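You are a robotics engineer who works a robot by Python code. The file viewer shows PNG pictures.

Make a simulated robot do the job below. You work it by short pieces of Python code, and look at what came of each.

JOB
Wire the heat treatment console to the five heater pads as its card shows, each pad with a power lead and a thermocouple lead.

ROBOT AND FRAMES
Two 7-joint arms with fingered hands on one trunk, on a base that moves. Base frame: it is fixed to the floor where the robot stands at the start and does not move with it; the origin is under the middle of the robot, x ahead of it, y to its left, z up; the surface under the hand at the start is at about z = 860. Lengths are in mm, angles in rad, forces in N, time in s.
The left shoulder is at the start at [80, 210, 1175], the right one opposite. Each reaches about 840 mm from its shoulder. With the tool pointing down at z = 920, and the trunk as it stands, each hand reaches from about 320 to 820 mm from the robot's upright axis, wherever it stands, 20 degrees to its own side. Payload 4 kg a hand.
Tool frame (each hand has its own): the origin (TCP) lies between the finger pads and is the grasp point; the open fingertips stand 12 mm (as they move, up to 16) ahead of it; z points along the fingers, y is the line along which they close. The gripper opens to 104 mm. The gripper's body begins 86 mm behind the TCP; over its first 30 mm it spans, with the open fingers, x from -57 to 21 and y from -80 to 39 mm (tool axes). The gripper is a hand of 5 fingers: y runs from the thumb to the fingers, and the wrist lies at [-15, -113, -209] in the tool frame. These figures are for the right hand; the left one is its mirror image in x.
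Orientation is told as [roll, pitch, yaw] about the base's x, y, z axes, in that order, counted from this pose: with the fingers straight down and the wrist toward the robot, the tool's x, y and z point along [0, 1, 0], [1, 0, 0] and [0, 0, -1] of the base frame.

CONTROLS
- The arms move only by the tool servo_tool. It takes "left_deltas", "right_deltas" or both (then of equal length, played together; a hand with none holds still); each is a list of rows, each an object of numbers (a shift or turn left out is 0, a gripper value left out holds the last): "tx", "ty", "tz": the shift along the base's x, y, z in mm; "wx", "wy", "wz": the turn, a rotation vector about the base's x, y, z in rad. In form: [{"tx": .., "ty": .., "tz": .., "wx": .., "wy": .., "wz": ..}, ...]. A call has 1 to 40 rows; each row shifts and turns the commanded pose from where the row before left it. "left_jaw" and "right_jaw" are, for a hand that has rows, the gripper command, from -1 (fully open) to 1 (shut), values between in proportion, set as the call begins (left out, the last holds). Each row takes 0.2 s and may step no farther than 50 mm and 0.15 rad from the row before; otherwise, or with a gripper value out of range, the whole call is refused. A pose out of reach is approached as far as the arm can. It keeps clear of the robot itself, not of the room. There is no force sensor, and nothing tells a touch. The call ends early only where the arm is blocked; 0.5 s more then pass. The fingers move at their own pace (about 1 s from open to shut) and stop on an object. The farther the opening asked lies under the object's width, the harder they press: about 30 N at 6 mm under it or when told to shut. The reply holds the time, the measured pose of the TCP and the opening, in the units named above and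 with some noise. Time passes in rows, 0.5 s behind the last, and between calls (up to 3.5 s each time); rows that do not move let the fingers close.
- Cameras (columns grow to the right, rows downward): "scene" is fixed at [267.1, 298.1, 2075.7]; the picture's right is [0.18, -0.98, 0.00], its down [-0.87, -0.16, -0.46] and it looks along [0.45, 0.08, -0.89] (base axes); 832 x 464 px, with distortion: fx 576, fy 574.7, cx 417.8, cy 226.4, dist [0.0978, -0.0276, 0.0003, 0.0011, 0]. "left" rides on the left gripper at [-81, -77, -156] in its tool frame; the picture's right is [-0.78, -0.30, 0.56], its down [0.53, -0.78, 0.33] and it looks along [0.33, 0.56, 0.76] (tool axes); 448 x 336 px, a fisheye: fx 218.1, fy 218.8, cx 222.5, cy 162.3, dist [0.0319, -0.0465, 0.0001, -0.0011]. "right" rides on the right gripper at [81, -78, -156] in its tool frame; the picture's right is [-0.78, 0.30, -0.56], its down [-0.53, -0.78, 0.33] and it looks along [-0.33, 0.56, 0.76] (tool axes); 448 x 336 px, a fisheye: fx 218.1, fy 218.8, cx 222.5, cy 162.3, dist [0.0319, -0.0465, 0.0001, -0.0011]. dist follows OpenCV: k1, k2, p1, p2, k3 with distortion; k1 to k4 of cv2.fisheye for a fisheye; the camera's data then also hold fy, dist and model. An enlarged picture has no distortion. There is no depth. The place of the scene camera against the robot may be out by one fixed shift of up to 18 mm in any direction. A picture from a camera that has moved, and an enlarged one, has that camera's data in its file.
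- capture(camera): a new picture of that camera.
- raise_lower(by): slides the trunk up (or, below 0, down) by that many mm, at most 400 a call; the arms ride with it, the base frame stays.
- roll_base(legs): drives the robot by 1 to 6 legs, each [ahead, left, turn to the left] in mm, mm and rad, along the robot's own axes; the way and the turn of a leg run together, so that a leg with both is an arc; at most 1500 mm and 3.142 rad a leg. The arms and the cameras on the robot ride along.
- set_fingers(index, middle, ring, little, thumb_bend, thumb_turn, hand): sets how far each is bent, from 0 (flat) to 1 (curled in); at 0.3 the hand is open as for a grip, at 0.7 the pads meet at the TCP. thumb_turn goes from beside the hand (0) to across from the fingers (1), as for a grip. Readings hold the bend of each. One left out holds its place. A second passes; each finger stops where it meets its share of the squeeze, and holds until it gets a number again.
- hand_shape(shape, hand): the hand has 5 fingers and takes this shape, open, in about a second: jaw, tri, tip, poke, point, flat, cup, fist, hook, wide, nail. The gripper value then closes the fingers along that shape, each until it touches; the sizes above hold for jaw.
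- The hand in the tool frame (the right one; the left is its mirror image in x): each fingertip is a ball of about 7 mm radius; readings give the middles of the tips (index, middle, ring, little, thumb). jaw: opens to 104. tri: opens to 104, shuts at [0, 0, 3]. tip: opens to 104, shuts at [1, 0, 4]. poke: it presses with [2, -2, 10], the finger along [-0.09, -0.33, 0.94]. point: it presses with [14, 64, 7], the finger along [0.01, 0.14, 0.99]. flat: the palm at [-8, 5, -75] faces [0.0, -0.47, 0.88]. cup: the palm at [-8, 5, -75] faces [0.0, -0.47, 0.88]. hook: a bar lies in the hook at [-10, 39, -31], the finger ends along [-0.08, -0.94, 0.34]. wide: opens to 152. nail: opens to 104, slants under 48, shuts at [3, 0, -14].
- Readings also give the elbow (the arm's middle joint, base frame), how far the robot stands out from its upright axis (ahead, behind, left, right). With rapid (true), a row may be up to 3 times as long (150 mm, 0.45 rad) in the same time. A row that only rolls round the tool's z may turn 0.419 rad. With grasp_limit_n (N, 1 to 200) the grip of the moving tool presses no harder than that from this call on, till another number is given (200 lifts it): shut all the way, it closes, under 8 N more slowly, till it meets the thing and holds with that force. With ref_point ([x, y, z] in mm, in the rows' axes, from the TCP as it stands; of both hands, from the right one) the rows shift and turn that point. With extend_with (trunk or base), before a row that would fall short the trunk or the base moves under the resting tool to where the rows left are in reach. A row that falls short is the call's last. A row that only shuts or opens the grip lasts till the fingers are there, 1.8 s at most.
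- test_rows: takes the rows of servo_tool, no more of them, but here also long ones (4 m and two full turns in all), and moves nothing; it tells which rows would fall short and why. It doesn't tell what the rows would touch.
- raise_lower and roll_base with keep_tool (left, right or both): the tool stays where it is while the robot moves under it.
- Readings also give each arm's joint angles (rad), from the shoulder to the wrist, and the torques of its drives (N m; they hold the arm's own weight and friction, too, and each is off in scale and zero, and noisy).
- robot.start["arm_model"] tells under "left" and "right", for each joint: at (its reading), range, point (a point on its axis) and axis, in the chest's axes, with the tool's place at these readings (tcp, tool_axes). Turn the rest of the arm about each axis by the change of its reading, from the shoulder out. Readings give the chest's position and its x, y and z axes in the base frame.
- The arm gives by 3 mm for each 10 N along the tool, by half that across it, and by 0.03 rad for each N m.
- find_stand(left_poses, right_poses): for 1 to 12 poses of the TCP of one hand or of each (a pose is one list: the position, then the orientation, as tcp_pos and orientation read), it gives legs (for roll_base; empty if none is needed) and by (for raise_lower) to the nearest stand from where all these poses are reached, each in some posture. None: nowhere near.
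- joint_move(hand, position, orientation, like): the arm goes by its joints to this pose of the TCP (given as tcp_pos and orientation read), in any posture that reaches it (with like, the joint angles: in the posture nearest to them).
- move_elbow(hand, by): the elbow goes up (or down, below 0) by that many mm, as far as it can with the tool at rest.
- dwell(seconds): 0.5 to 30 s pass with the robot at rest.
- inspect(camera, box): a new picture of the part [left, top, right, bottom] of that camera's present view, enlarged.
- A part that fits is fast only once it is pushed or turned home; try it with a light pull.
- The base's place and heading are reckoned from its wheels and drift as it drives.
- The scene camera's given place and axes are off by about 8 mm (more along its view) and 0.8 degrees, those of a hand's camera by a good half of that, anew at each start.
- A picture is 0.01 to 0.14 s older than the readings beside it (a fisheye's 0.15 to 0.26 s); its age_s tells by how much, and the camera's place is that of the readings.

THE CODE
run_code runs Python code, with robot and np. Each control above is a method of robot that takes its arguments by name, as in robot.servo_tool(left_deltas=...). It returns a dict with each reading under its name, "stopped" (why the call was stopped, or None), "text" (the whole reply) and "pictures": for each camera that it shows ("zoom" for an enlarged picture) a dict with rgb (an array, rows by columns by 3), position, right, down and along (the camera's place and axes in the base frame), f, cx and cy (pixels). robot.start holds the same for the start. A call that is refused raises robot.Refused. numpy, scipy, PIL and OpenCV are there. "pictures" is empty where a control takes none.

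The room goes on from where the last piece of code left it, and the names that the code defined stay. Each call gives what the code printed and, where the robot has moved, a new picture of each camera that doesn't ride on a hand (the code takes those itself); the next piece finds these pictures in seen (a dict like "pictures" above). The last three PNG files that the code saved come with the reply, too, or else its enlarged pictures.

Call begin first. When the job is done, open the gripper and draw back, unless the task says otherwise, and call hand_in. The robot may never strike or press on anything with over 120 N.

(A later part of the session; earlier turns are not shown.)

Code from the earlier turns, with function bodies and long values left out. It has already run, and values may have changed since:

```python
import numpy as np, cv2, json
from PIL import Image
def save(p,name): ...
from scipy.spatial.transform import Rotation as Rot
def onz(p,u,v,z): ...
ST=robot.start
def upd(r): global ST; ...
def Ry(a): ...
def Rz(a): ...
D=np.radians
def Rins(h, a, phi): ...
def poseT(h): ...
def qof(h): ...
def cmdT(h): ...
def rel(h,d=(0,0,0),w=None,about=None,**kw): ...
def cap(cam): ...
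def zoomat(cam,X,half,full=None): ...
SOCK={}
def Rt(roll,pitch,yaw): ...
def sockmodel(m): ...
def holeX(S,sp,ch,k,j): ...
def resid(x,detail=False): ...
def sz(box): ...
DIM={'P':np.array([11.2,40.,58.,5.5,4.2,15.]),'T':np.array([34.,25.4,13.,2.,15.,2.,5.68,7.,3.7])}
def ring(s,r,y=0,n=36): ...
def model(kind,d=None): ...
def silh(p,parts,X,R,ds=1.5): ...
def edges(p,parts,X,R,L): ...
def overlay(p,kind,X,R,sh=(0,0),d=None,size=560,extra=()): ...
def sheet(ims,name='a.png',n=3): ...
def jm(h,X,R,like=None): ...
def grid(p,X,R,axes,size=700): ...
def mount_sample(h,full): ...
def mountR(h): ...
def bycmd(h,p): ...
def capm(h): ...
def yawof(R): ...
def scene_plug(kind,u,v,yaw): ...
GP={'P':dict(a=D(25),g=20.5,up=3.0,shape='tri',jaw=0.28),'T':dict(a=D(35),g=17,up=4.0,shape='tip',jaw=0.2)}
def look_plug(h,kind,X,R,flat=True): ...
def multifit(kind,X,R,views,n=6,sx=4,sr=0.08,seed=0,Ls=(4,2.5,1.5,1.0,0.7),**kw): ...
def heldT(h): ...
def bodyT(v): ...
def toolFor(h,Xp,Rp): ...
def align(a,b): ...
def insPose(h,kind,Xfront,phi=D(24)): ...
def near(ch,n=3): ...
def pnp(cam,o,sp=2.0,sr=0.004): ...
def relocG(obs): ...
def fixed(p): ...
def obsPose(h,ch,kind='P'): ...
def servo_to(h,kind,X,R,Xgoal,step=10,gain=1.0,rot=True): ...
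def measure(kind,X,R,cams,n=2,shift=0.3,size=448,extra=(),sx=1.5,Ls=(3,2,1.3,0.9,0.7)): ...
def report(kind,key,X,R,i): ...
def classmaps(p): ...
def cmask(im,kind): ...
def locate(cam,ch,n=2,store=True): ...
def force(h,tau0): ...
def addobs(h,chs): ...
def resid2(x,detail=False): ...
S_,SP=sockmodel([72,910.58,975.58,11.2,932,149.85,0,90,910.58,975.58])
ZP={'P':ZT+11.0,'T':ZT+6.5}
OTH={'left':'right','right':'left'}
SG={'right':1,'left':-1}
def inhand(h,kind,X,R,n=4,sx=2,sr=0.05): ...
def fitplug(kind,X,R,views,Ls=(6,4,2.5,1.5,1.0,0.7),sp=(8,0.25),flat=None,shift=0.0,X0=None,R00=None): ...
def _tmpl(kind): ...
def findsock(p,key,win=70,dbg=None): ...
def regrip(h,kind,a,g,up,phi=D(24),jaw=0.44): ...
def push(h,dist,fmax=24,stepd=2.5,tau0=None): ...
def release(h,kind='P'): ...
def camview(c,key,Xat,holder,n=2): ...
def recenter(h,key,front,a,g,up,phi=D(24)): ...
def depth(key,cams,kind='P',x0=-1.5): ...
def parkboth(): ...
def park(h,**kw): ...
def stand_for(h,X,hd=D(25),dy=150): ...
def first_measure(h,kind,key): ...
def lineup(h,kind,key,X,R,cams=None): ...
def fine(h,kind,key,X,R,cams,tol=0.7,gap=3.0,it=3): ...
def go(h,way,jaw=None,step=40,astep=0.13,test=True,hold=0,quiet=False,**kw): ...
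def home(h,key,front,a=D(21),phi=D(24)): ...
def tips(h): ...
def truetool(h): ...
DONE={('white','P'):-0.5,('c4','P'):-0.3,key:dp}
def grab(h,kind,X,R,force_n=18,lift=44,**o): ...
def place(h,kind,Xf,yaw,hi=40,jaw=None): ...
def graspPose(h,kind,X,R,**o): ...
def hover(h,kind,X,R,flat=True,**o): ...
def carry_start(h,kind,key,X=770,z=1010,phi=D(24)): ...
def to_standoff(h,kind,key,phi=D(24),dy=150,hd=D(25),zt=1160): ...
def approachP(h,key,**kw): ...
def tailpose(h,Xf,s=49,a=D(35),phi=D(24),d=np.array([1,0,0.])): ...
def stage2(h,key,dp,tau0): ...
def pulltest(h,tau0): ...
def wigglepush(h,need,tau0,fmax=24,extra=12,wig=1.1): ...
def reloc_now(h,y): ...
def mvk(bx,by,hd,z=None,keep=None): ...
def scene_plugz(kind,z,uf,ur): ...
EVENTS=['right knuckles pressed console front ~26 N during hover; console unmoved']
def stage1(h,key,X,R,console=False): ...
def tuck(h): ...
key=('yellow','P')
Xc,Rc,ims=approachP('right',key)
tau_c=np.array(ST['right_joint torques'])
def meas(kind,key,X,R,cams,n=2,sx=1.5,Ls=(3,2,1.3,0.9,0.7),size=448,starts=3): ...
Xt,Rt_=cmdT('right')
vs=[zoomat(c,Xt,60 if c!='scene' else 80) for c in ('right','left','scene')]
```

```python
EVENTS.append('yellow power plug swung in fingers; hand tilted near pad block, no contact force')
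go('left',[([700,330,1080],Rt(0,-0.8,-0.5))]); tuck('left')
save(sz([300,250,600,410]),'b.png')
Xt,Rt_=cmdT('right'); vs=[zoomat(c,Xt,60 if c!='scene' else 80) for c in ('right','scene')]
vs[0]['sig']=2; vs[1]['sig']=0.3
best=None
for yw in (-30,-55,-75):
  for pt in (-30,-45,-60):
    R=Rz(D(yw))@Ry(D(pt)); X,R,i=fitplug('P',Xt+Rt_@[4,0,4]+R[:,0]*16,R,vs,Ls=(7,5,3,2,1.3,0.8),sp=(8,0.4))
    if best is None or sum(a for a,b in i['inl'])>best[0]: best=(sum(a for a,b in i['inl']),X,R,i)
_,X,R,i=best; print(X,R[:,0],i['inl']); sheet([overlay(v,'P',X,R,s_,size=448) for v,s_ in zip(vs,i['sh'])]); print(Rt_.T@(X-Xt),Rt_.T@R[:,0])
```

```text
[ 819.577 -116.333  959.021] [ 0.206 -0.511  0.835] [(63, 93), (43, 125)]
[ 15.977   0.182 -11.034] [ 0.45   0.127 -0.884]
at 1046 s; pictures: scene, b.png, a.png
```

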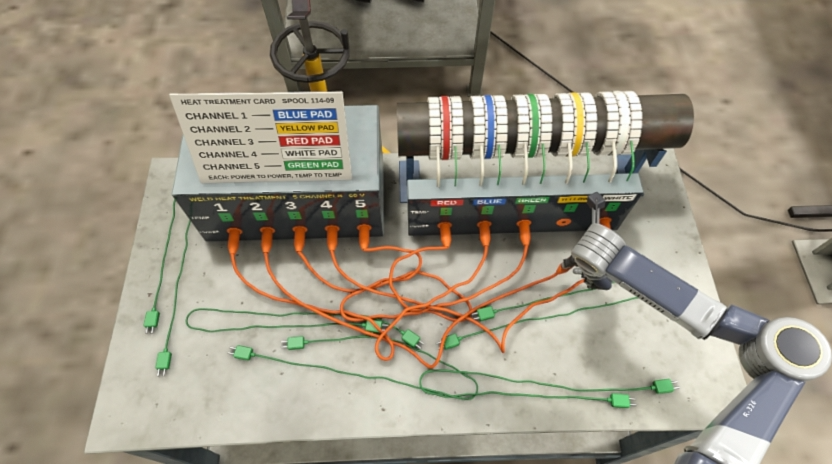

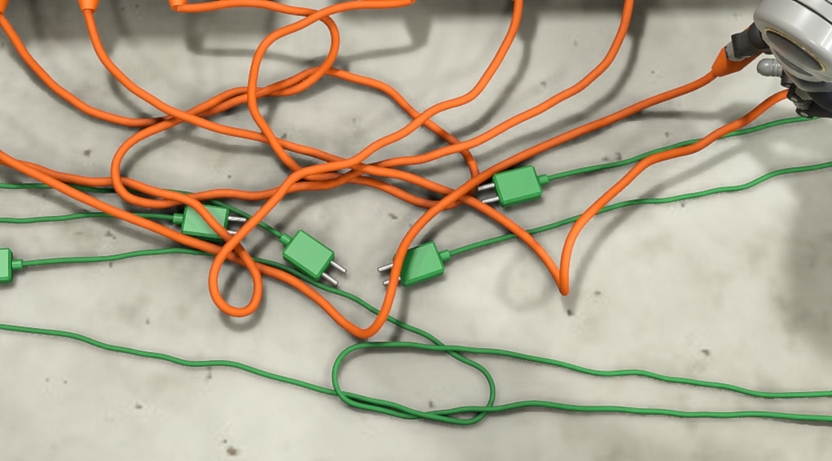

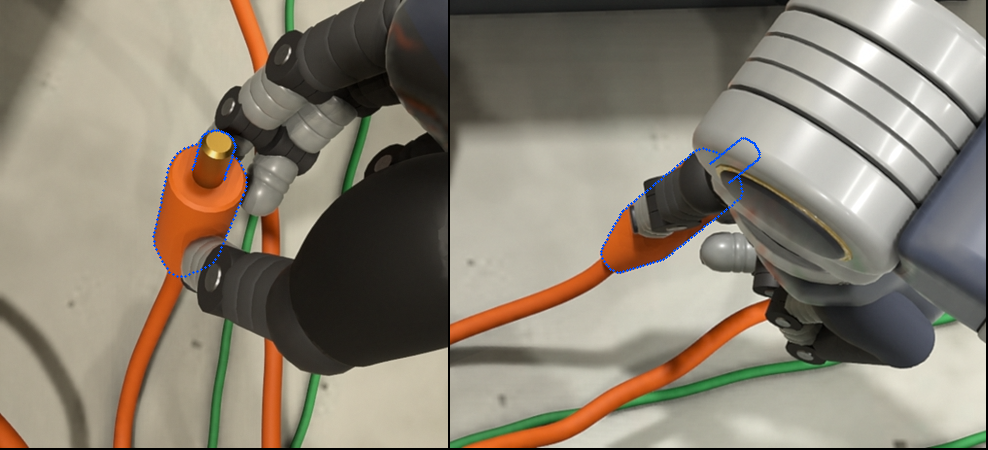

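```python
Rg=Rz(D(-25))@Rins('right',D(12),0)
go('right',[([812,-105,935],Rg)],step=10,astep=0.06); print(qof('right')); tau0=np.array(ST['right_joint torques'])
for P_ in ([812,-105,905],[820,-110,896],[830,-115,886],[838,-119,879],[841,-121,876]):
    go('right',[(P_,Rg)],step=5); F=force('right',tau0); print(P_,F,tips('right'))
    if F[2]<-6: break
i0=zoomat('right',cmdT('right')[0],60)['rgb']
rel('right',jaw=0.3,hold=4); rel('right',(0,0,60),step=10,hold=1); i1=zoomat('right',cmdT('right')[0]-[0,0,60],75)['rgb']; sheet([i0,i1])
tuck('right')
```

```text
[ 0.62   1.644 -1.82   0.991  1.374 -1.95   2.826]
[812, -105, 905] [ 1.514 -0.264  0.199] [[8.5, 3.2, 3.6], [-8.9, 2.9, 3.0], [-0.6, -1.8, 2.1]]
[820, -110, 896] [ 2.292 -0.259 -0.091] [[8.5, 3.2, 3.6], [-8.9, 2.9, 3.0], [-0.6, -1.8, 2.1]]
[830, -115, 886] [ 0.802 -0.312  0.241] [[8.5, 3.2, 3.6], [-8.9, 2.9, 3.0], [-0.6, -1.8, 2.1]]
[838, -119, 879] [ 1.384 -1.246 -0.489] [[8.5, 3.2, 3.6], [-8.9, 2.9, 3.0], [-0.6, -1.8, 2.1]]
[841, -121, 876] [ 2.468 -1.837 -0.396] [[8.5, 3.2, 3.6], [-8.9, 2.9, 3.0], [-0.6, -1.8, 2.1]]
Traceback (most recent call last):
  File "code119", line 8, in <module>
    tuck('right')
    ~~~~^^^^^^^^^
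  File "code104", line 3, in tuck
    if X[2]<1030 or X[0]>830: go(h,[([min(X[0],800),X[1],max(X[2],1040)],None)])
                              ~~^^^^^^^^^^^^^^^^^^^^^^^^^^^^^^^^^^^^^^^^^^^^^^^^
  File "code61", line 11, in go
    if 'would fall short' in t: raise RuntimeError(t[:400])
                                ^^^^^^^^^^^^^^^^^^^^^^^^^^^
RuntimeError: right hand would fall short: row 3 (row 3: the arm would meet the robot's body; short by 37.0 mm and 0.0 rad; another posture of the arm reaches the last pose; with extend_with the robot looks for a place from which the rows are in reach)
right fingertips at the last pose, as now bent (base frame): [[804.0, -20.0, 1038.0], [787.0, -15.0, 1034.0], [769.0, 23.0, 1089.0], [757.0, 27.0, 1093.0], [809.
at 1058 s; pictures: scene, a.png
```

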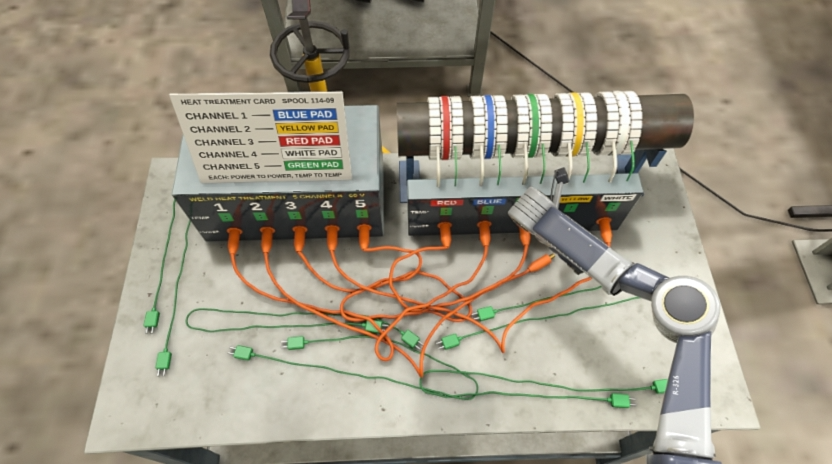

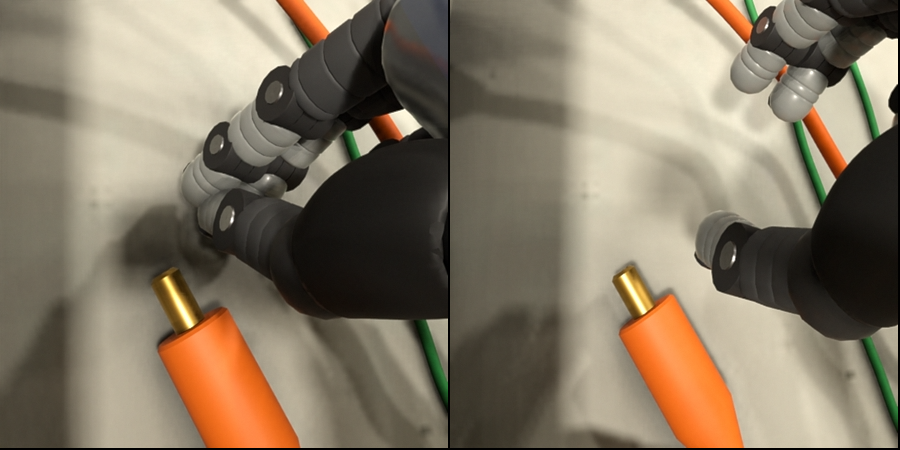

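```python
EVENTS.append('yellow-pad power plug slipped from the fingers, ~5 cm onto the table')
go('right',[([810,-130,960],Rz(D(20))@Rins('right',D(15),D(15)))],step=20,astep=0.1); go('right',[([760,-130,1040],Rz(D(25))@Rt(0,-0.5,0.0))],step=25); park('right'); park('left')
mvk(160,-270,D(-25),1160); zA=sz([480,215,640,305]); save(zA,'a.png'); print(qof('left'),qof('right'))
```

```text
stand [ 153.225 -267.398   -0.447 1161.   ]
[ 1.473  0.592 -0.454  2.126  1.506 -1.517 -0.447] [ 1.691  0.668 -0.744  2.155  1.567 -1.342 -0.422]
at 1073 s; pictures: scene, a.png
```

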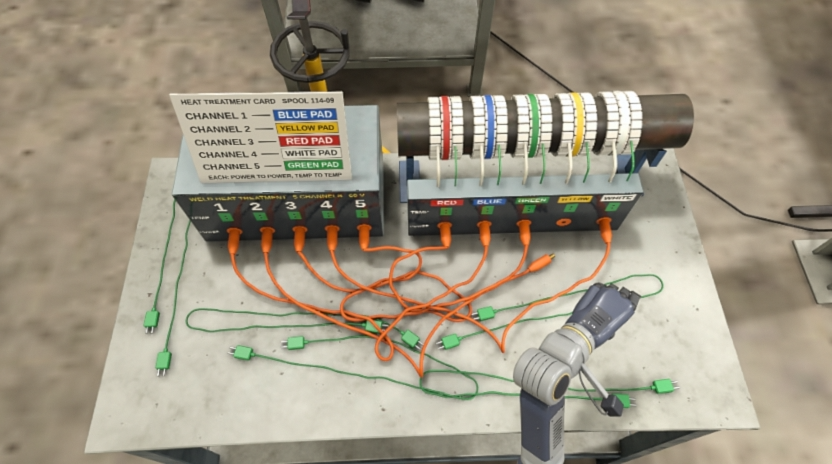

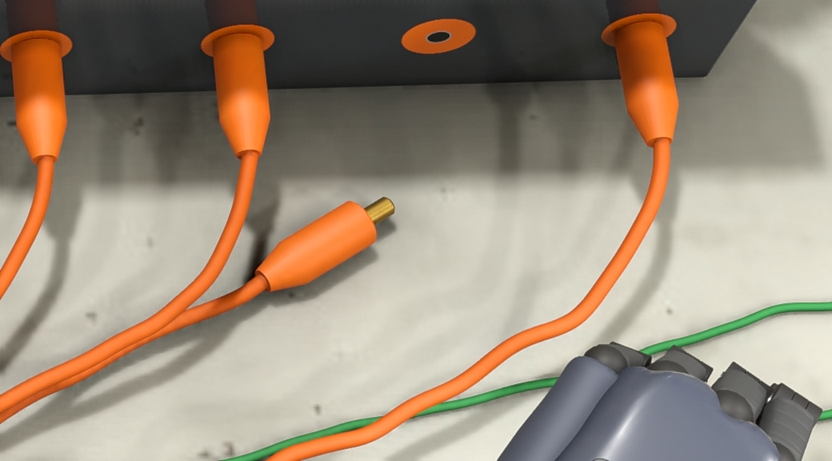

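```python
def graspPose(h,kind,X,R,**o):
    gp=dict(GP[kind]); gp.update(o); yw=yawof(R); A=align(Rz(yw)[:,0],R[:,0]); Rg=A@Rz(yw)@Rins(h,gp['a'],gp.get('phi',0))
    side=-SG[h]*np.sin(gp.get('phi',0))*3.5
    return X-R[:,0]*gp['g']+A@Rz(yw)@[0,side,gp['up']],Rg
Xp,Rp,im0=scene_plugz('P',zA,(362,222),(263,281))
O_=dict(a=D(14),g=19.5,up=2.5,phi=D(-11),jaw=0.44)
upd(robot.hand_shape(shape='tri',hand='left')); Xg,Rg=graspPose('left','P',Xp,Rp,**O_)
go('left',[(Xg+[-25,-15,120],Rg)],jaw=0.44,grasp_limit_n=8,hold=2); reloc_now('left',-120)
go('left',[(Xg+[-8,-10,55],Rg)],step=20,hold=2)
Xp,Rp,im1,z=look_plug('left','P',Xp,Rp); Xg,Rg=graspPose('left','P',Xp,Rp,**O_)
go('right',[([800,-330,1000],Rt(0,-0.8,1.1))],hold=2)
tau0=np.array(ST['left_joint torques'])
for dz in (40,28,18,10):
    go('left',[(Xg+[0,0,dz],Rg)],step=6); F=force('left',tau0); print(dz,F,poseT('left')[0]-cmdT('left')[0])
    if np.linalg.norm(F)>7: break
sheet([im0,im1,zoomat('right',Xg+[10,10,25],70)['rgb'],zoomat('left',Xg+[10,10,10],70)['rgb']],n=2)
```

```text
scene plug [860.755 -83.697 871.551] -60.17027161475355 [(116, 122)]
reloc [ 0.003 -3.114  3.017] [7] cost 0.6
hand plug [860.273 -81.071 871.559] -60.211692502170926 [(95, 134)] moved [-0.482  2.626  0.008]
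40 [-1.341  0.041  0.532] [ 0.097 -0.273 -0.252]
28 [-0.968  0.151 -0.206] [-0.35  -0.497  0.948]
18 [-0.498  2.158 -2.963] [ 0.177 -0.389  2.048]
10 [-0.332  3.106 -3.439] [-0.778 -2.859  2.548]
at 1087 s; pictures: scene, a.png
```

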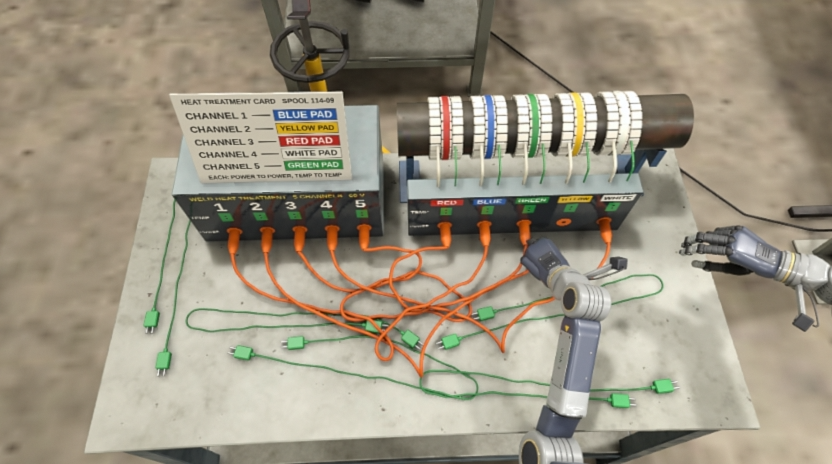

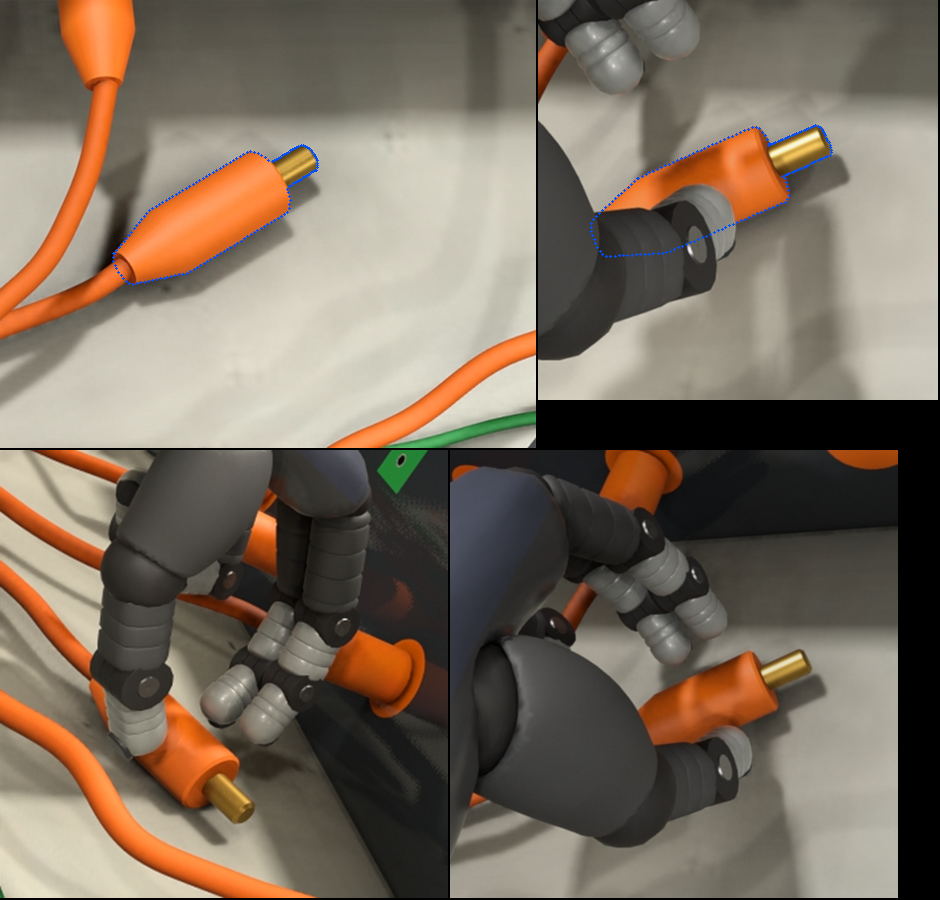

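```python
Xg2=Xg+Rp[:,0]*1.5+np.array([-1,-0.7,0])
for dz in (5,0):
    go('left',[(Xg2+[0,0,dz],Rg)],step=4); F=force('left',tau0); print(dz,F,poseT('left')[0]-cmdT('left')[0])
    if np.linalg.norm(F)>10: break
rel('left',jaw=1.0,hold=4,grasp_limit_n=8); print(ST['left_gripper_width'],tips('left'))
rel('left',(-3,-8,6),step=4); rel('left',hold=2,grasp_limit_n=20); rel('left',(-12,-40,10),step=8,hold=2); print(tips('left'),ST['left_gripper_width'])
im=inhand('left','P',Xp+[-16,-49,15],Rp,n=6,sr=0.1); sheet([im,zoomat('right',cmdT('left')[0],60)['rgb']])
```

```text
5 [-2.809  3.712 -3.243] [-2.087 -3.318  3.048]
tracking error left [-2.703 -5.035  3.148]
0 [-1.997  4.743 -5.453] [-2.703 -5.035  3.148]
17.4 [[-9.4, 14.7, 5.0], [9.5, 14.1, 3.7], [0.7, -17.2, 3.1]]
[[-9.3, 13.8, 4.8], [8.4, 14.6, 4.2], [0.7, -17.2, 3.1]] 15.3
in hand [-11.4  -0.1  12.2] dir [-0.965 -0.042  0.26 ] tilt 15.1 moved [-1.2  4.3 -5.4] [(83, 129)] w 15.3
at 1094 s; pictures: scene, a.png
```

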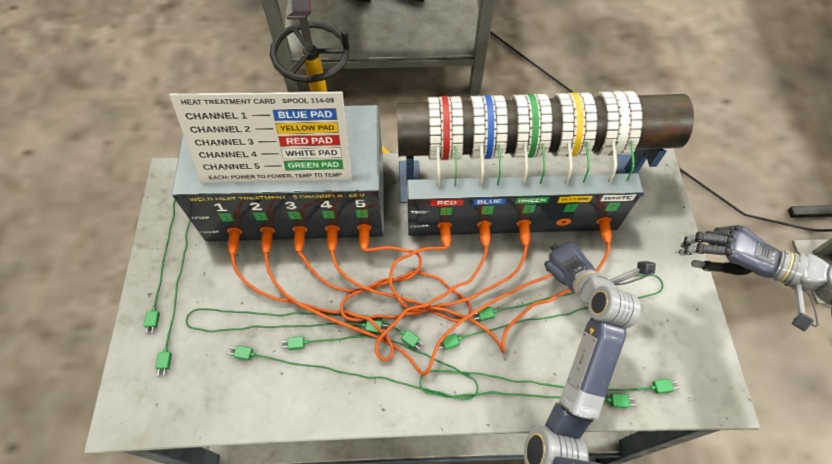

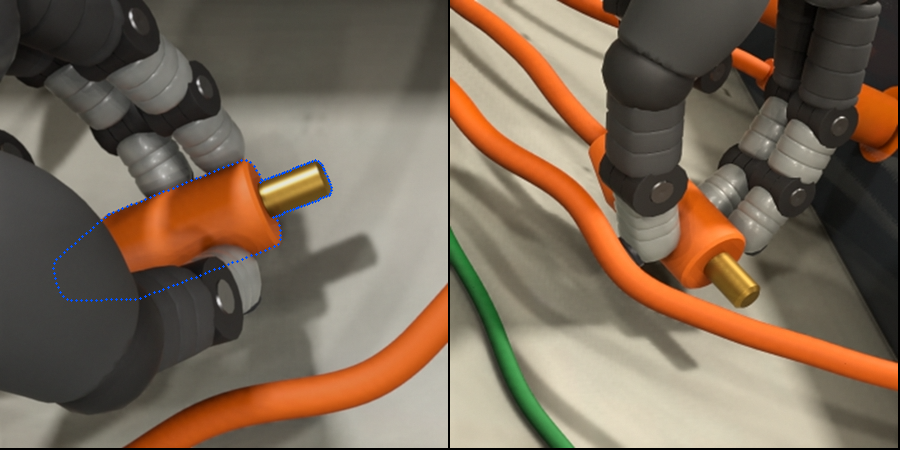

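```python
tuck('right'); tau0=np.array(ST['left_joint torques'])
rel('left',(-10,-10,35),step=8,w=[0,0,-0.2]); rel('left',(-5,-85,0),step=8,hold=1); print(force('left',tau0),tips('left')); im0=inhand('left','P',*heldT('left'),n=6,sr=0.1)
save(sz([300,230,640,410]),'b.png')
Xp,Rp,im1=place('left','P',[850,-145],D(-65),hi=30); sheet([im0,im1])
```

```text
[ 1.057 -0.182 -0.123] [[-9.3, 13.8, 4.8], [8.4, 14.6, 4.2], [0.0, -15.9, 2.6]]
in hand [-11.1   0.5  13. ] dir [-0.962 -0.02   0.271] tilt 15.7 moved [ 0.7  0.3 -0.8] [(81, 134)] w 15.3
placed -1.5 [-0.507  0.558  0.454]
lies at [ 850.  -145.   871.6] -65.0 [(0, 134)]
at 1112 s; pictures: scene, b.png, a.png
```

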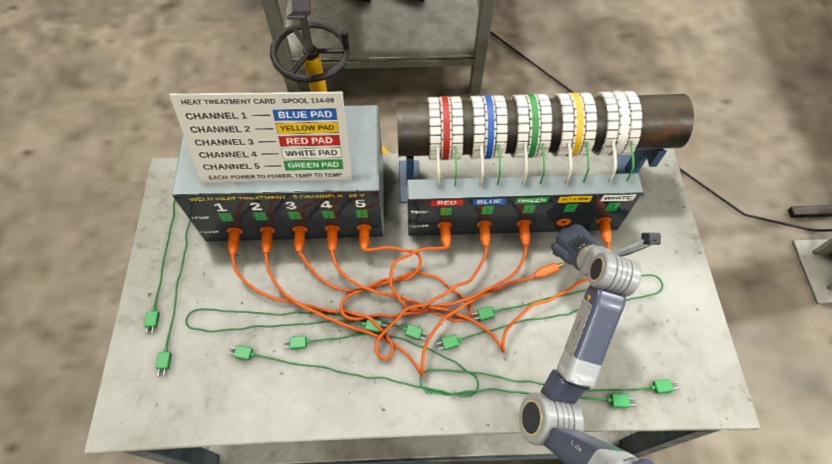

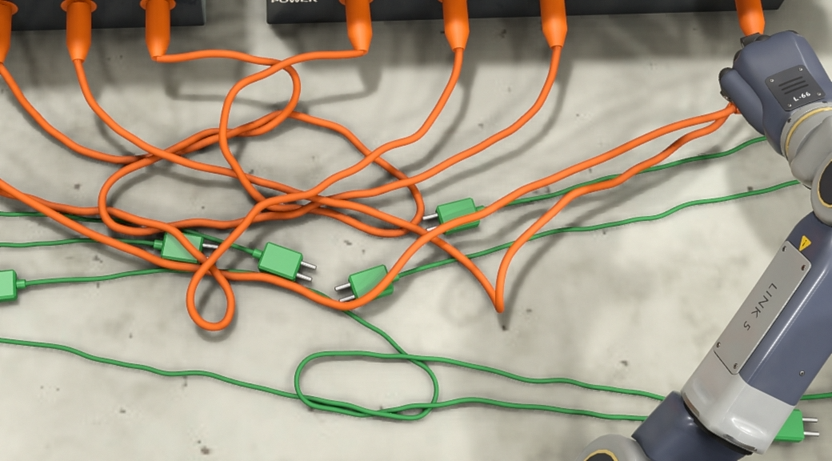

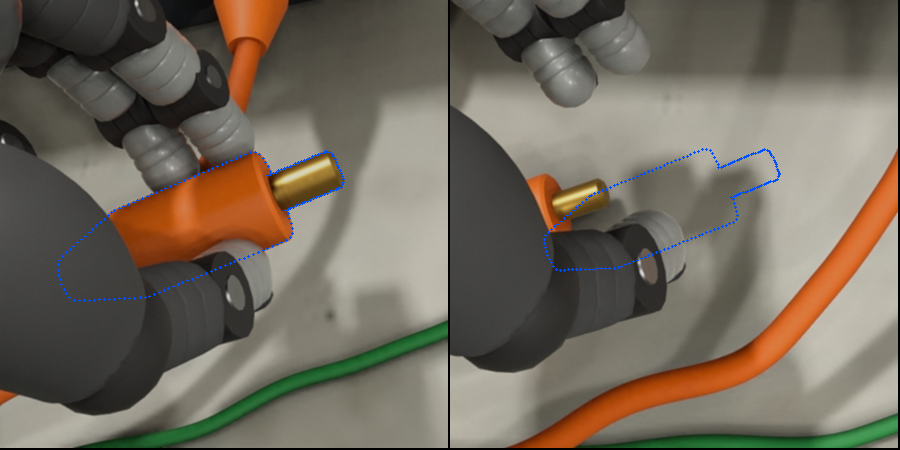

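```python
S=cap('scene'); Xe=onz(S,556,267,ZP['P']); go('left',[(Xe+[-10,15,70],Rz(D(-68))@Rins('left',D(15),0))],jaw=0.42,step=15,hold=2)
f=capm('left'); z=bycmd('left',zoomat('left',Xe+[0,15,0],60,f)); Xp,Rp,i=multifit('P',Xe,Rz(D(-68)),[z],n=12,sx=5,sr=0.1,flat=ZP['P']); print(Xp,np.degrees(yawof(Rp)),i['inl'])
assert i['inl'][0][0]>50
O_=dict(a=D(14),g=21,up=1.2,phi=D(-4),jaw=0.42)
Xg,Rg=graspPose('left','P',Xp,Rp,**O_); go('left',[(Xg+[0,0,28],Rg)],step=10,hold=2)
Xp,Rp,im1,z=look_plug('left','P',Xp,Rp)
im2=grab('left','P',Xp,Rp,force_n=20,lift=12,**O_); sheet([im1,im2])
```

```text
[839.807 -96.034 871.379] -68.36364843808954 [(99, 133)]
hand plug [840.347 -95.179 871.387] -68.33362772679372 [(94, 135)] moved [0.54  0.854 0.008]
down [-1.692 -0.32   2.548] [ 1.57  -0.153 -2.734]
w 17.3 [-0.011 -0.014  0.648]
tips [[-8.3, 14.0, 3.9], [7.9, 13.8, 3.6], [-0.4, -17.5, 3.3]]
in hand [-18.8  -0.3   9.2] dir [-0.976 -0.     0.218] tilt 12.6 moved [-0.4  0.4 -2.2] [(91, 132)] w 15.2
at 1122 s; pictures: scene, a.png
```

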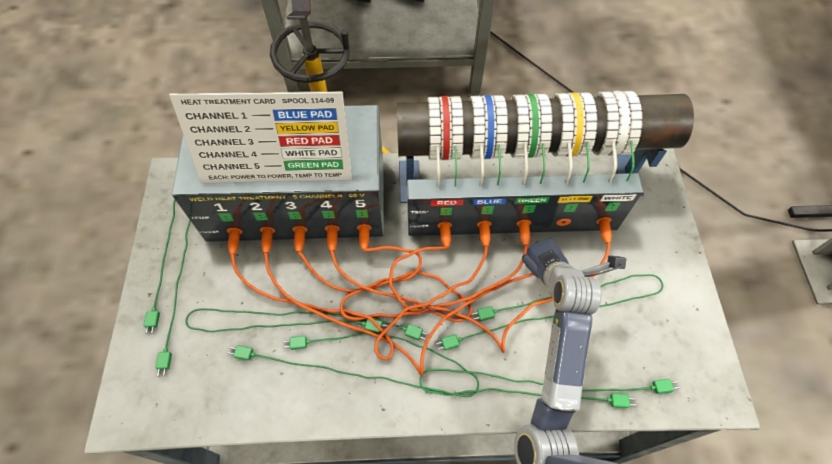

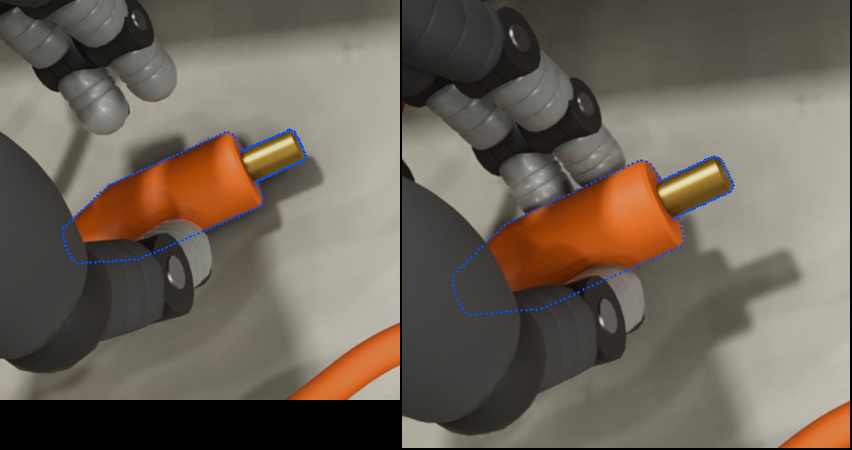

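```python
rel('left',(-5,-35,25),step=10)
Xc,Rc,ims=approachP('left',key,dy=147); sheet(ims)
```

```text
q [ 0.916  1.133 -0.922  1.389  0.62  -2.019  2.147]
reloc [ 0.002 -1.16  -0.607] [7] cost 0.5
in hand [-18.6  -0.5  10.2] dir [-0.97  -0.033  0.242] tilt 14.0 moved [ 0.  -0.6 -0.9] [(92, 133)] w 13.4
tip-socket [-77.4   -3.42  27.61] front [-93.39  -2.88  27.57] yaw/pitch [-1.9  0.2]  [(88, 131), (104, 134), (0, 123)] sd [0.19 0.22 0.26] sh 0.08
   sig [('left', 0.25), ('right', 0.25), ('scene', 0.25)]
tip-socket [-41.63  -2.14   1.88] front [-57.63  -2.05   1.99] yaw/pitch [-0.3 -0.4]  [(90, 132), (103, 123), (0, 123)] sd [0.3  0.36 0.3 ] sh 0.23
   sig [('left', 0.5), ('right', 0.25), ('scene', 0.25)]
tip-socket [-5.09 -0.09  1.15] front [-21.09  -0.05   1.01] yaw/pitch [-0.2  0.5]  [(53, 131), (69, 117), (0, 123)] sd [0.59 0.69 0.45] sh 0.39
   sig [('left', 1.2), ('right', 0.25), ('scene', 0.25)]
camera at full depth X 962 z 1107
tip-socket [-3.5  -0.12 -0.02] front [-19.5   -0.04  -0.19] yaw/pitch [-0.3  0.6]  [(39, 131), (67, 116), (0, 121)] sd [0.6  0.69 0.45] sh 0.78
   sig [('left', 1.2), ('right', 0.25), ('scene', 0.25)]
at 1136 s; pictures: scene, a.png
```

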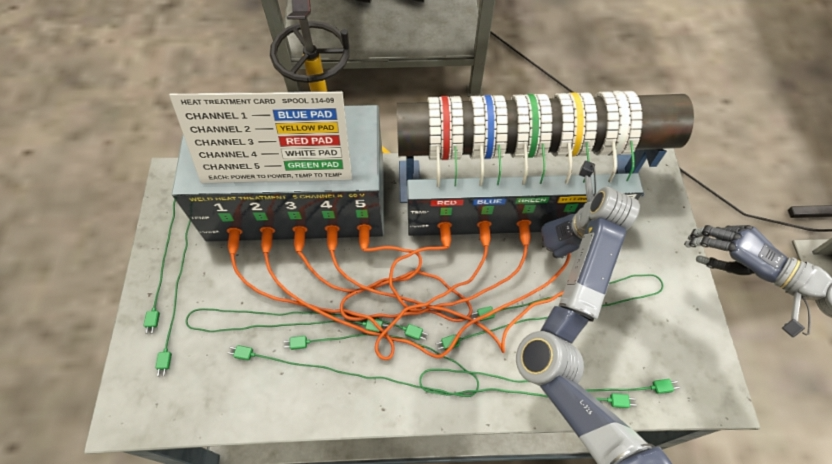

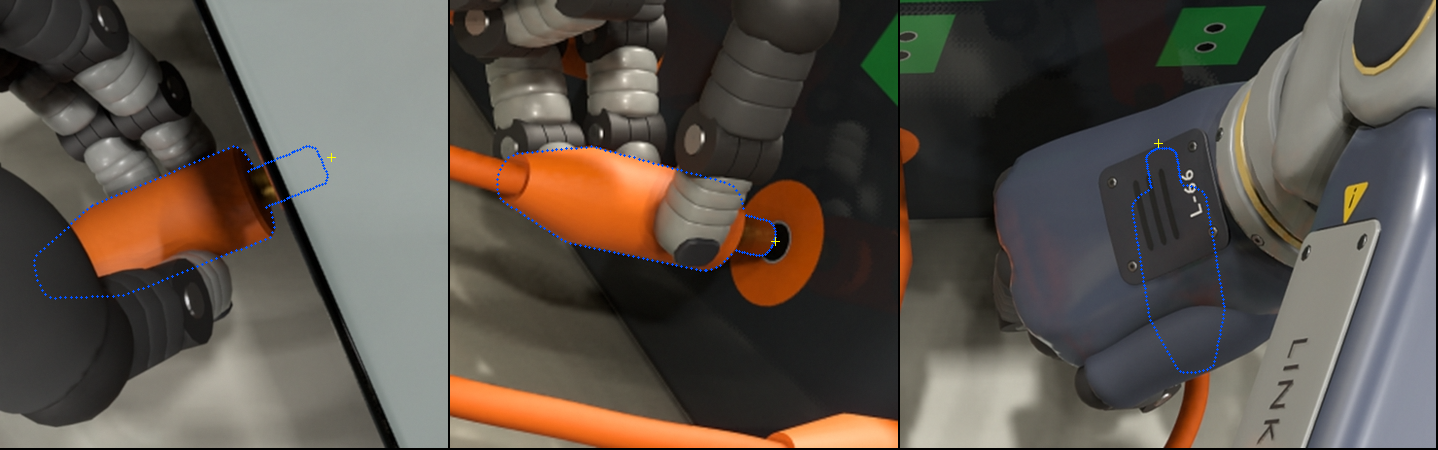

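```python
dp,tau0,ims=stage1('left',key,Xc,Rc); print(dp); sheet(ims)
```

```text
push 2.5:2.6/1N 5.0:6.0/1N 7.5:6.1/4N 10.0:8.3/5N 10.5:10.8/5N F [4.9 0.6 0.1] w 14.0
push 2.0:-0.2/11N 4.0:3.6/6N 6.0:5.0/9N 8.0:5.7/13N F [12.7 -0.1 -1.1] w 12.6
camera [ 960.049 -113.392 1103.203]
tip-socket [ 9.41  0.01 -0.16] front [-6.59 -0.11 -0.11] yaw/pitch [ 0.4 -0.2]  [(57, 114), (0, 120)] sd [0.75 0.28 0.23] sh 0.1
-6.585338119510425
at 1143 s; pictures: scene, a.png
```

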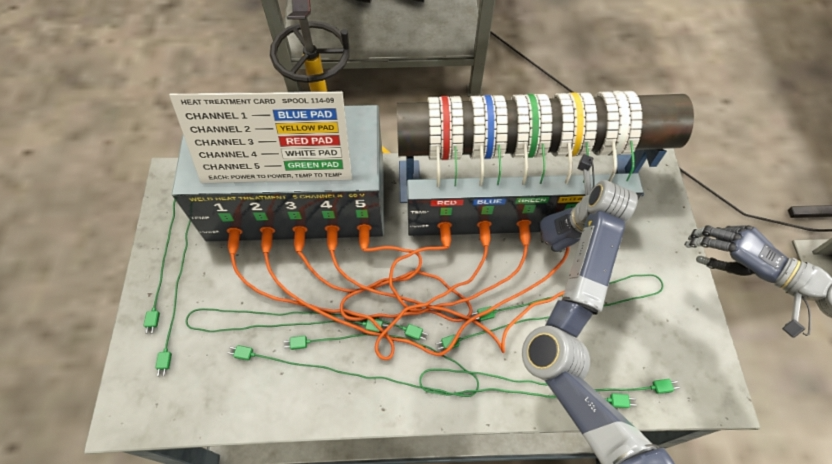

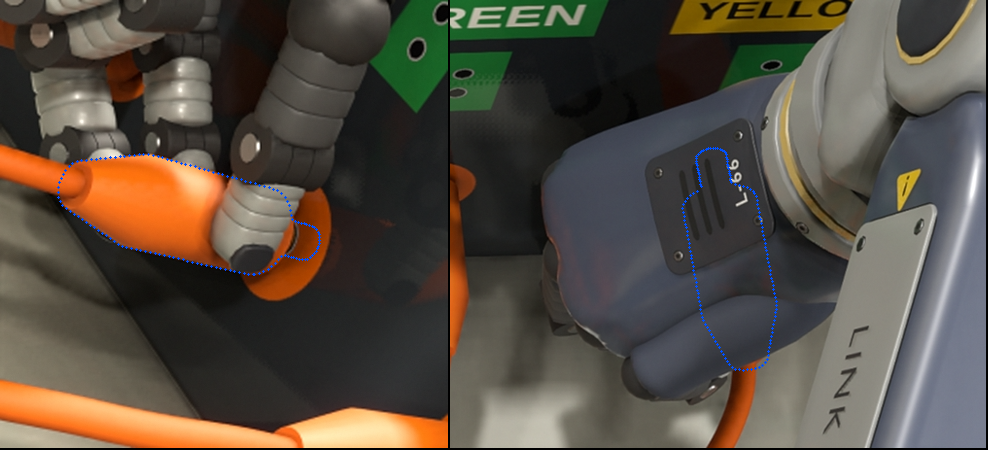

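```python
dp,ims=stage2('left',key,dp,tau0); print(dp); sheet(ims)
```

```text
tip-socket [10.59 -0.38  0.24] front [-5.4   0.25 -0.16] yaw/pitch [-2.2  1.4]  [(69, 118), (81, 130)] sd [0.21 0.18 0.2 ] sh 0.21
[[-0.8, 12.1, 4.1], [8.6, -2.2, -59.5], [0.4, -10.3, 1.8]] 6.5
push 2.5:1.3/10N 5.0:1.6/13N 6.5:1.5/17N 8.0:2.1/20N 9.5:1.9/21N 11.0:2.1/26N 12.5:2.5/29N w 6.4 [3.4, -8.8, 1.3]
tip-socket [11.92 -0.54  0.41] front [-4.06  0.21 -0.08] yaw/pitch [-2.7  1.8]  [(45, 118), (71, 130)] sd [0.24 0.18 0.21] sh 0.19
Traceback (most recent call last):
  File "code128", line 1, in <module>
    dp,ims=stage2('left',key,dp,tau0); print(dp); sheet(ims)
           ~~~~~~^^^^^^^^^^^^^^^^^^^^
  File "code83", line 21, in stage2
    if dp<-1.2: sheet(ims); raise RuntimeError('not home')
                            ^^^^^^^^^^^^^^^^^^^^^^^^^^^^^^
RuntimeError: not home
at 1160 s; pictures: scene, a.png
```

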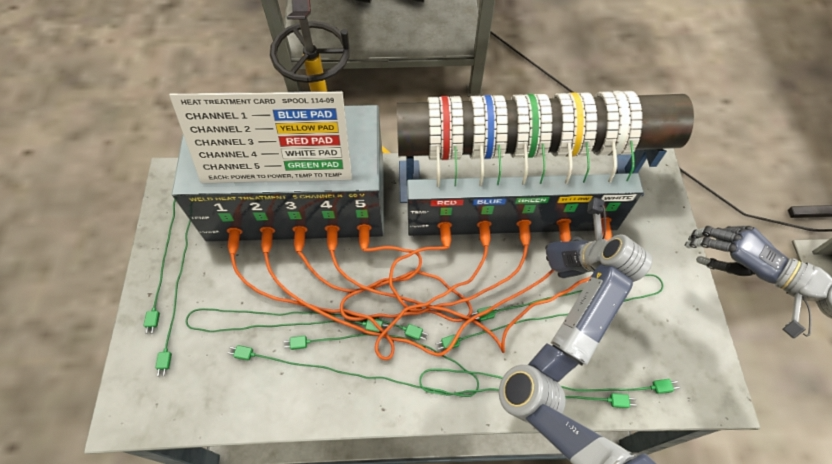

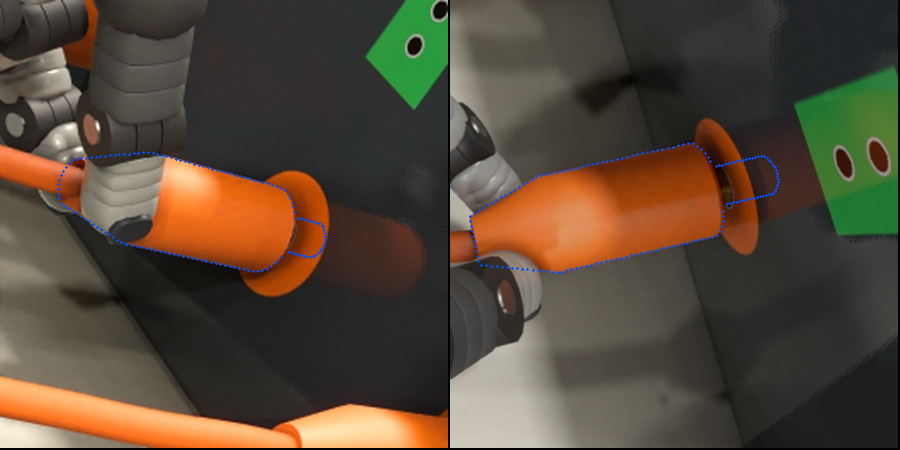

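```python
h='left'
F=force(h,tau0); print(F)
rel(h,(-4,0,0),step=2,test=False); print(force(h,tau0))
rel(h,(0,-2.2,1.4),step=1,hold=1,test=False); print(force(h,tau0))
dp,ims=depth(key,[OTH[h],h]); sheet(ims)
```

```text
[30.8   -4.283 -4.014]
[22.986 -2.779 -4.42 ]
[21.204 -3.886 -1.658]
tip-socket [12.22 -0.58  0.43] front [-3.76  0.11  0.02] yaw/pitch [-2.5  1.5]  [(44, 117), (71, 130)] sd [0.23 0.18 0.21] sh 0.18
at 1162 s; pictures: scene, a.png
```

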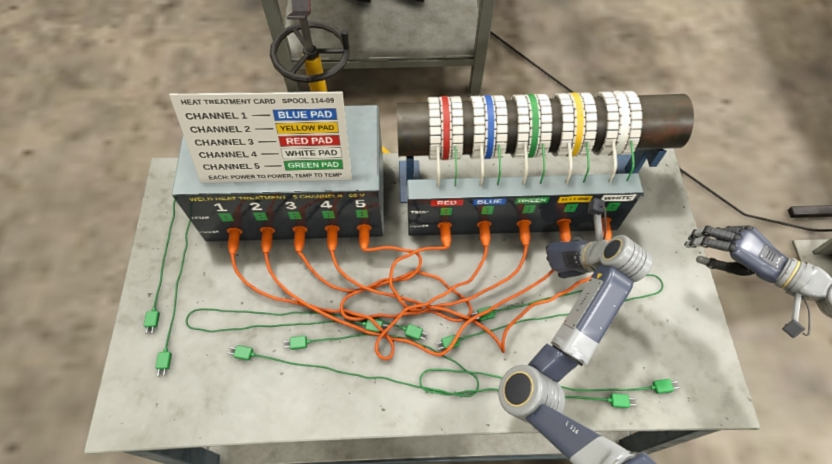

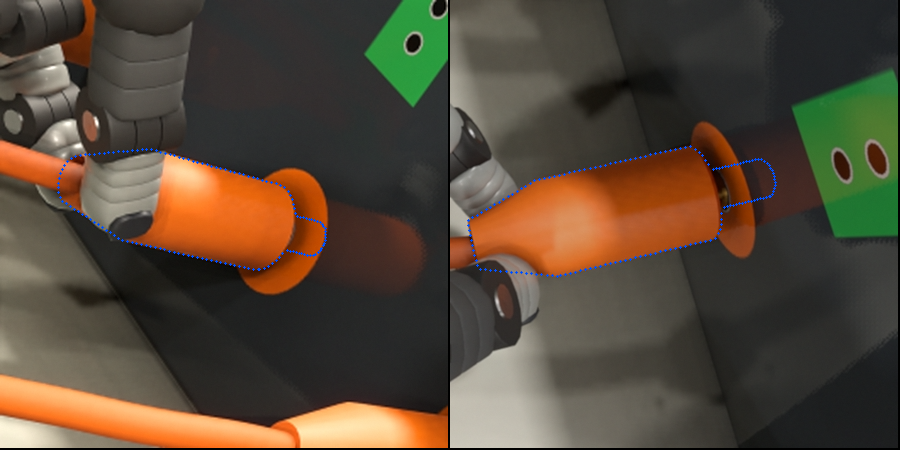

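```python
rel(h,(-2,-2.0,1.2),step=1,hold=1,test=False); print(force(h,tau0))
dp,ims=depth(key,[OTH[h],h])
F=wigglepush(h,-dp,tau0,extra=4,fmax=27,wig=0.9)
dp,ims2=depth(key,[OTH[h],h]); sheet(ims+ims2)
```

```text
[14.96  -4.712 -1.763]
tip-socket [12.75 -0.18  0.03] front [-3.24 -0.1   0.19] yaw/pitch [-0.3 -0.6]  [(43, 113), (69, 128)] sd [0.23 0.18 0.21] sh 0.11
push 1.5:0.3/18N 3.0:2.2/19N 4.5:2.7/18N 6.0:3.9/21N w 6.4 [1.2, -8.4, 1.9]
tip-socket [16.47 -0.14  0.2 ] front [ 0.47 -0.2   0.11] yaw/pitch [0.2 0.3]  [(39, 114), (63, 129)] sd [0.24 0.19 0.22] sh 0.06
at 1166 s; pictures: scene, a.png
```

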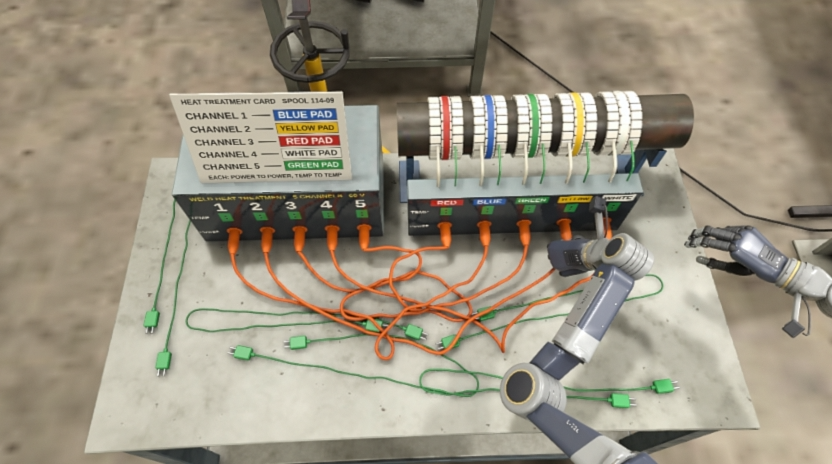

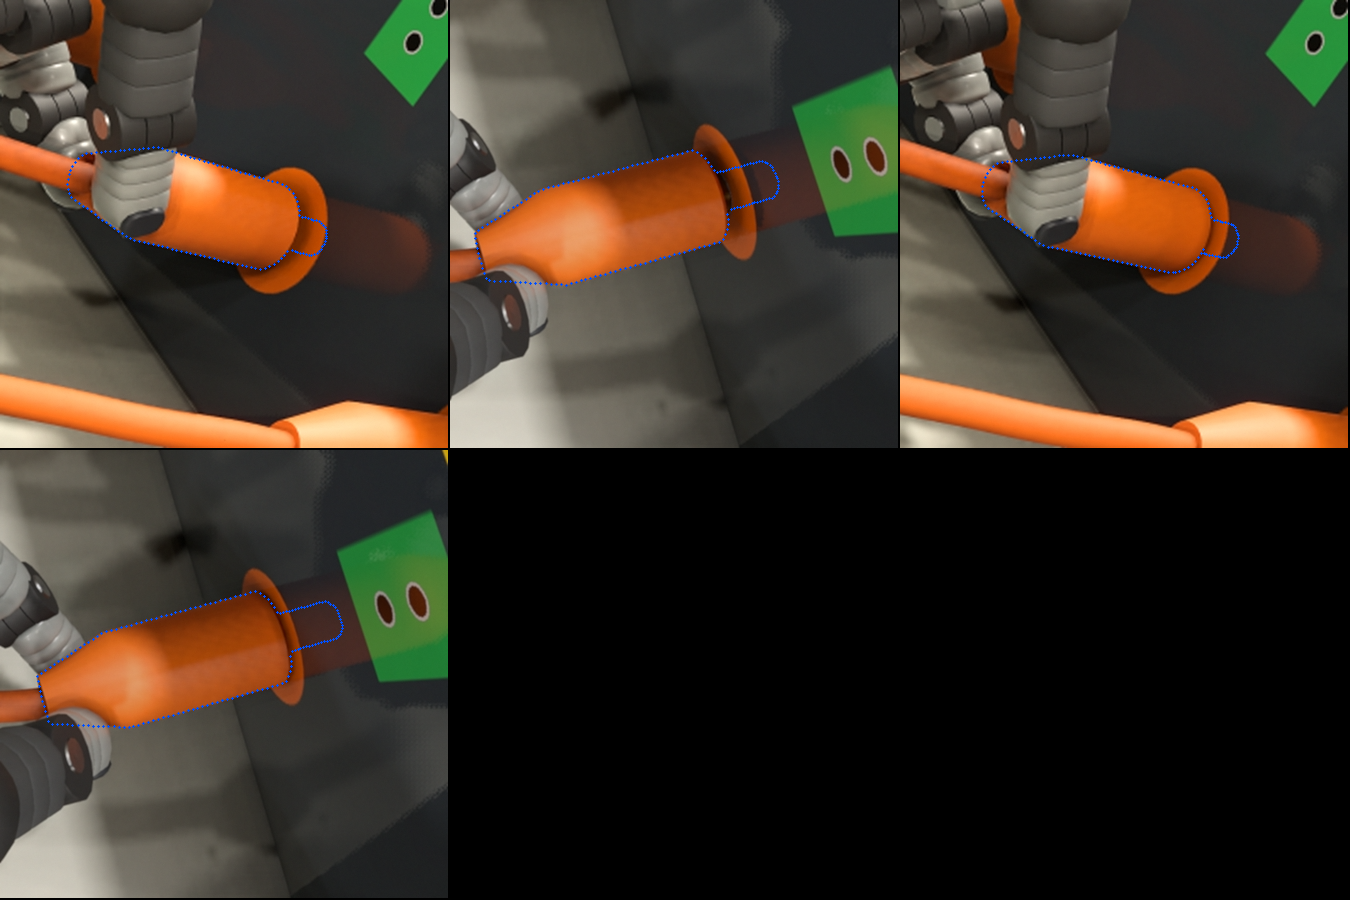

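```python
pulltest(h,tau0); release(h); dp,ims=depth(key,[OTH[h],h]); DONE[key]=dp; print(DONE); sheet(ims)
print(GP,DIM)
```

```text
pull 5.0/7N 9.6/-4N
tip-socket [15.96 -0.36  0.17] front [-0.03  0.06  0.06] yaw/pitch [-1.5  0.4]  [(62, 113), (68, 126)] sd [0.23 0.18 0.22] sh 0.17
{('white', 'P'): -0.5, ('c4', 'P'): -0.3, ('c1', 'P'): np.float64(-0.6248744107469975), ('blue', 'P'): np.float64(-0.5766464036230445), ('green', 'P'): np.float64(-0.24567259406751418), ('c5', 'P'): np.float64(0.3979010111951311), ('c3', 'P'): np.float64(-0.1104637190203448), ('red', 'P'): np.float64(-0.5176409415133776), ('c2', 'P'): np.float64(-0.10707558498063463), ('yellow', 'P'): np.float64(-0.0340293460559451)}
{'P': {'a': np.float64(0.2617993877991494), 'g': 21, 'up': 1.0, 'shape': 'tri', 'jaw': 0.38}, 'T': {'a': np.float64(0.6108652381980153), 'g': 17, 'up': 4.0, 'shape': 'tip', 'jaw': 0.2}} {'P': array([11. , 38. , 55. ,  5.5,  4.5, 16. ]), 'T': array([34. , 25. , 13. ,  2. , 14. ,  2. ,  5.6,  8. ,  4. ])}
at 1172 s; pictures: scene, a.png
```

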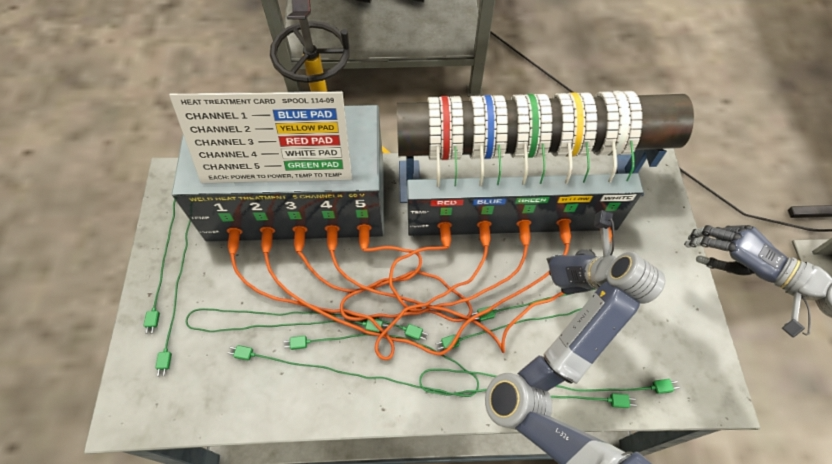

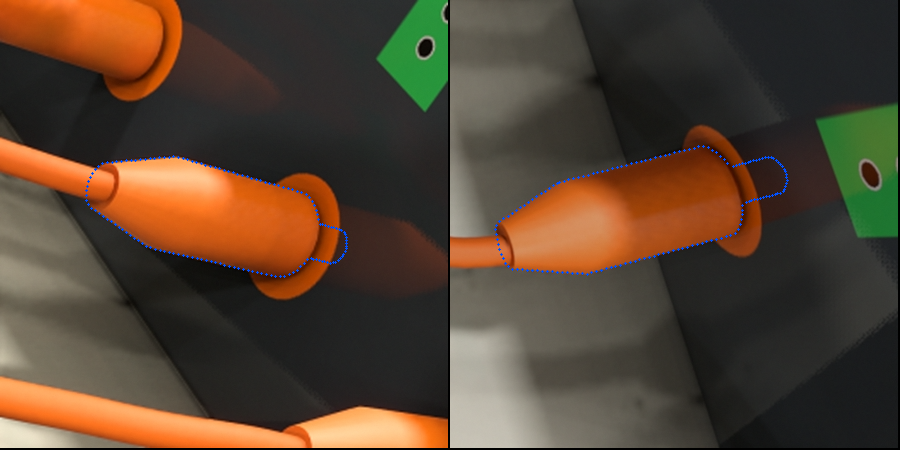

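```python
tuck('left'); tuck('right')
mvk(60,-330,0,1160)
a=sz([170,270,390,410]); b=sz([330,240,550,410]); c=sz([480,250,700,420])
for n,p in zip('abc',(a,b,c)): Image.fromarray(p['rgb']).save(n+'.png'); print(p['rgb'].shape)
ZA,ZB,ZC=a,b,c
```

```text
stand [  64.382 -326.423    0.011 1161.9  ]
(461, 832, 3)
(461, 832, 3)
(461, 832, 3)
at 1185 s; pictures: scene, a.png, b.png, c.png
```

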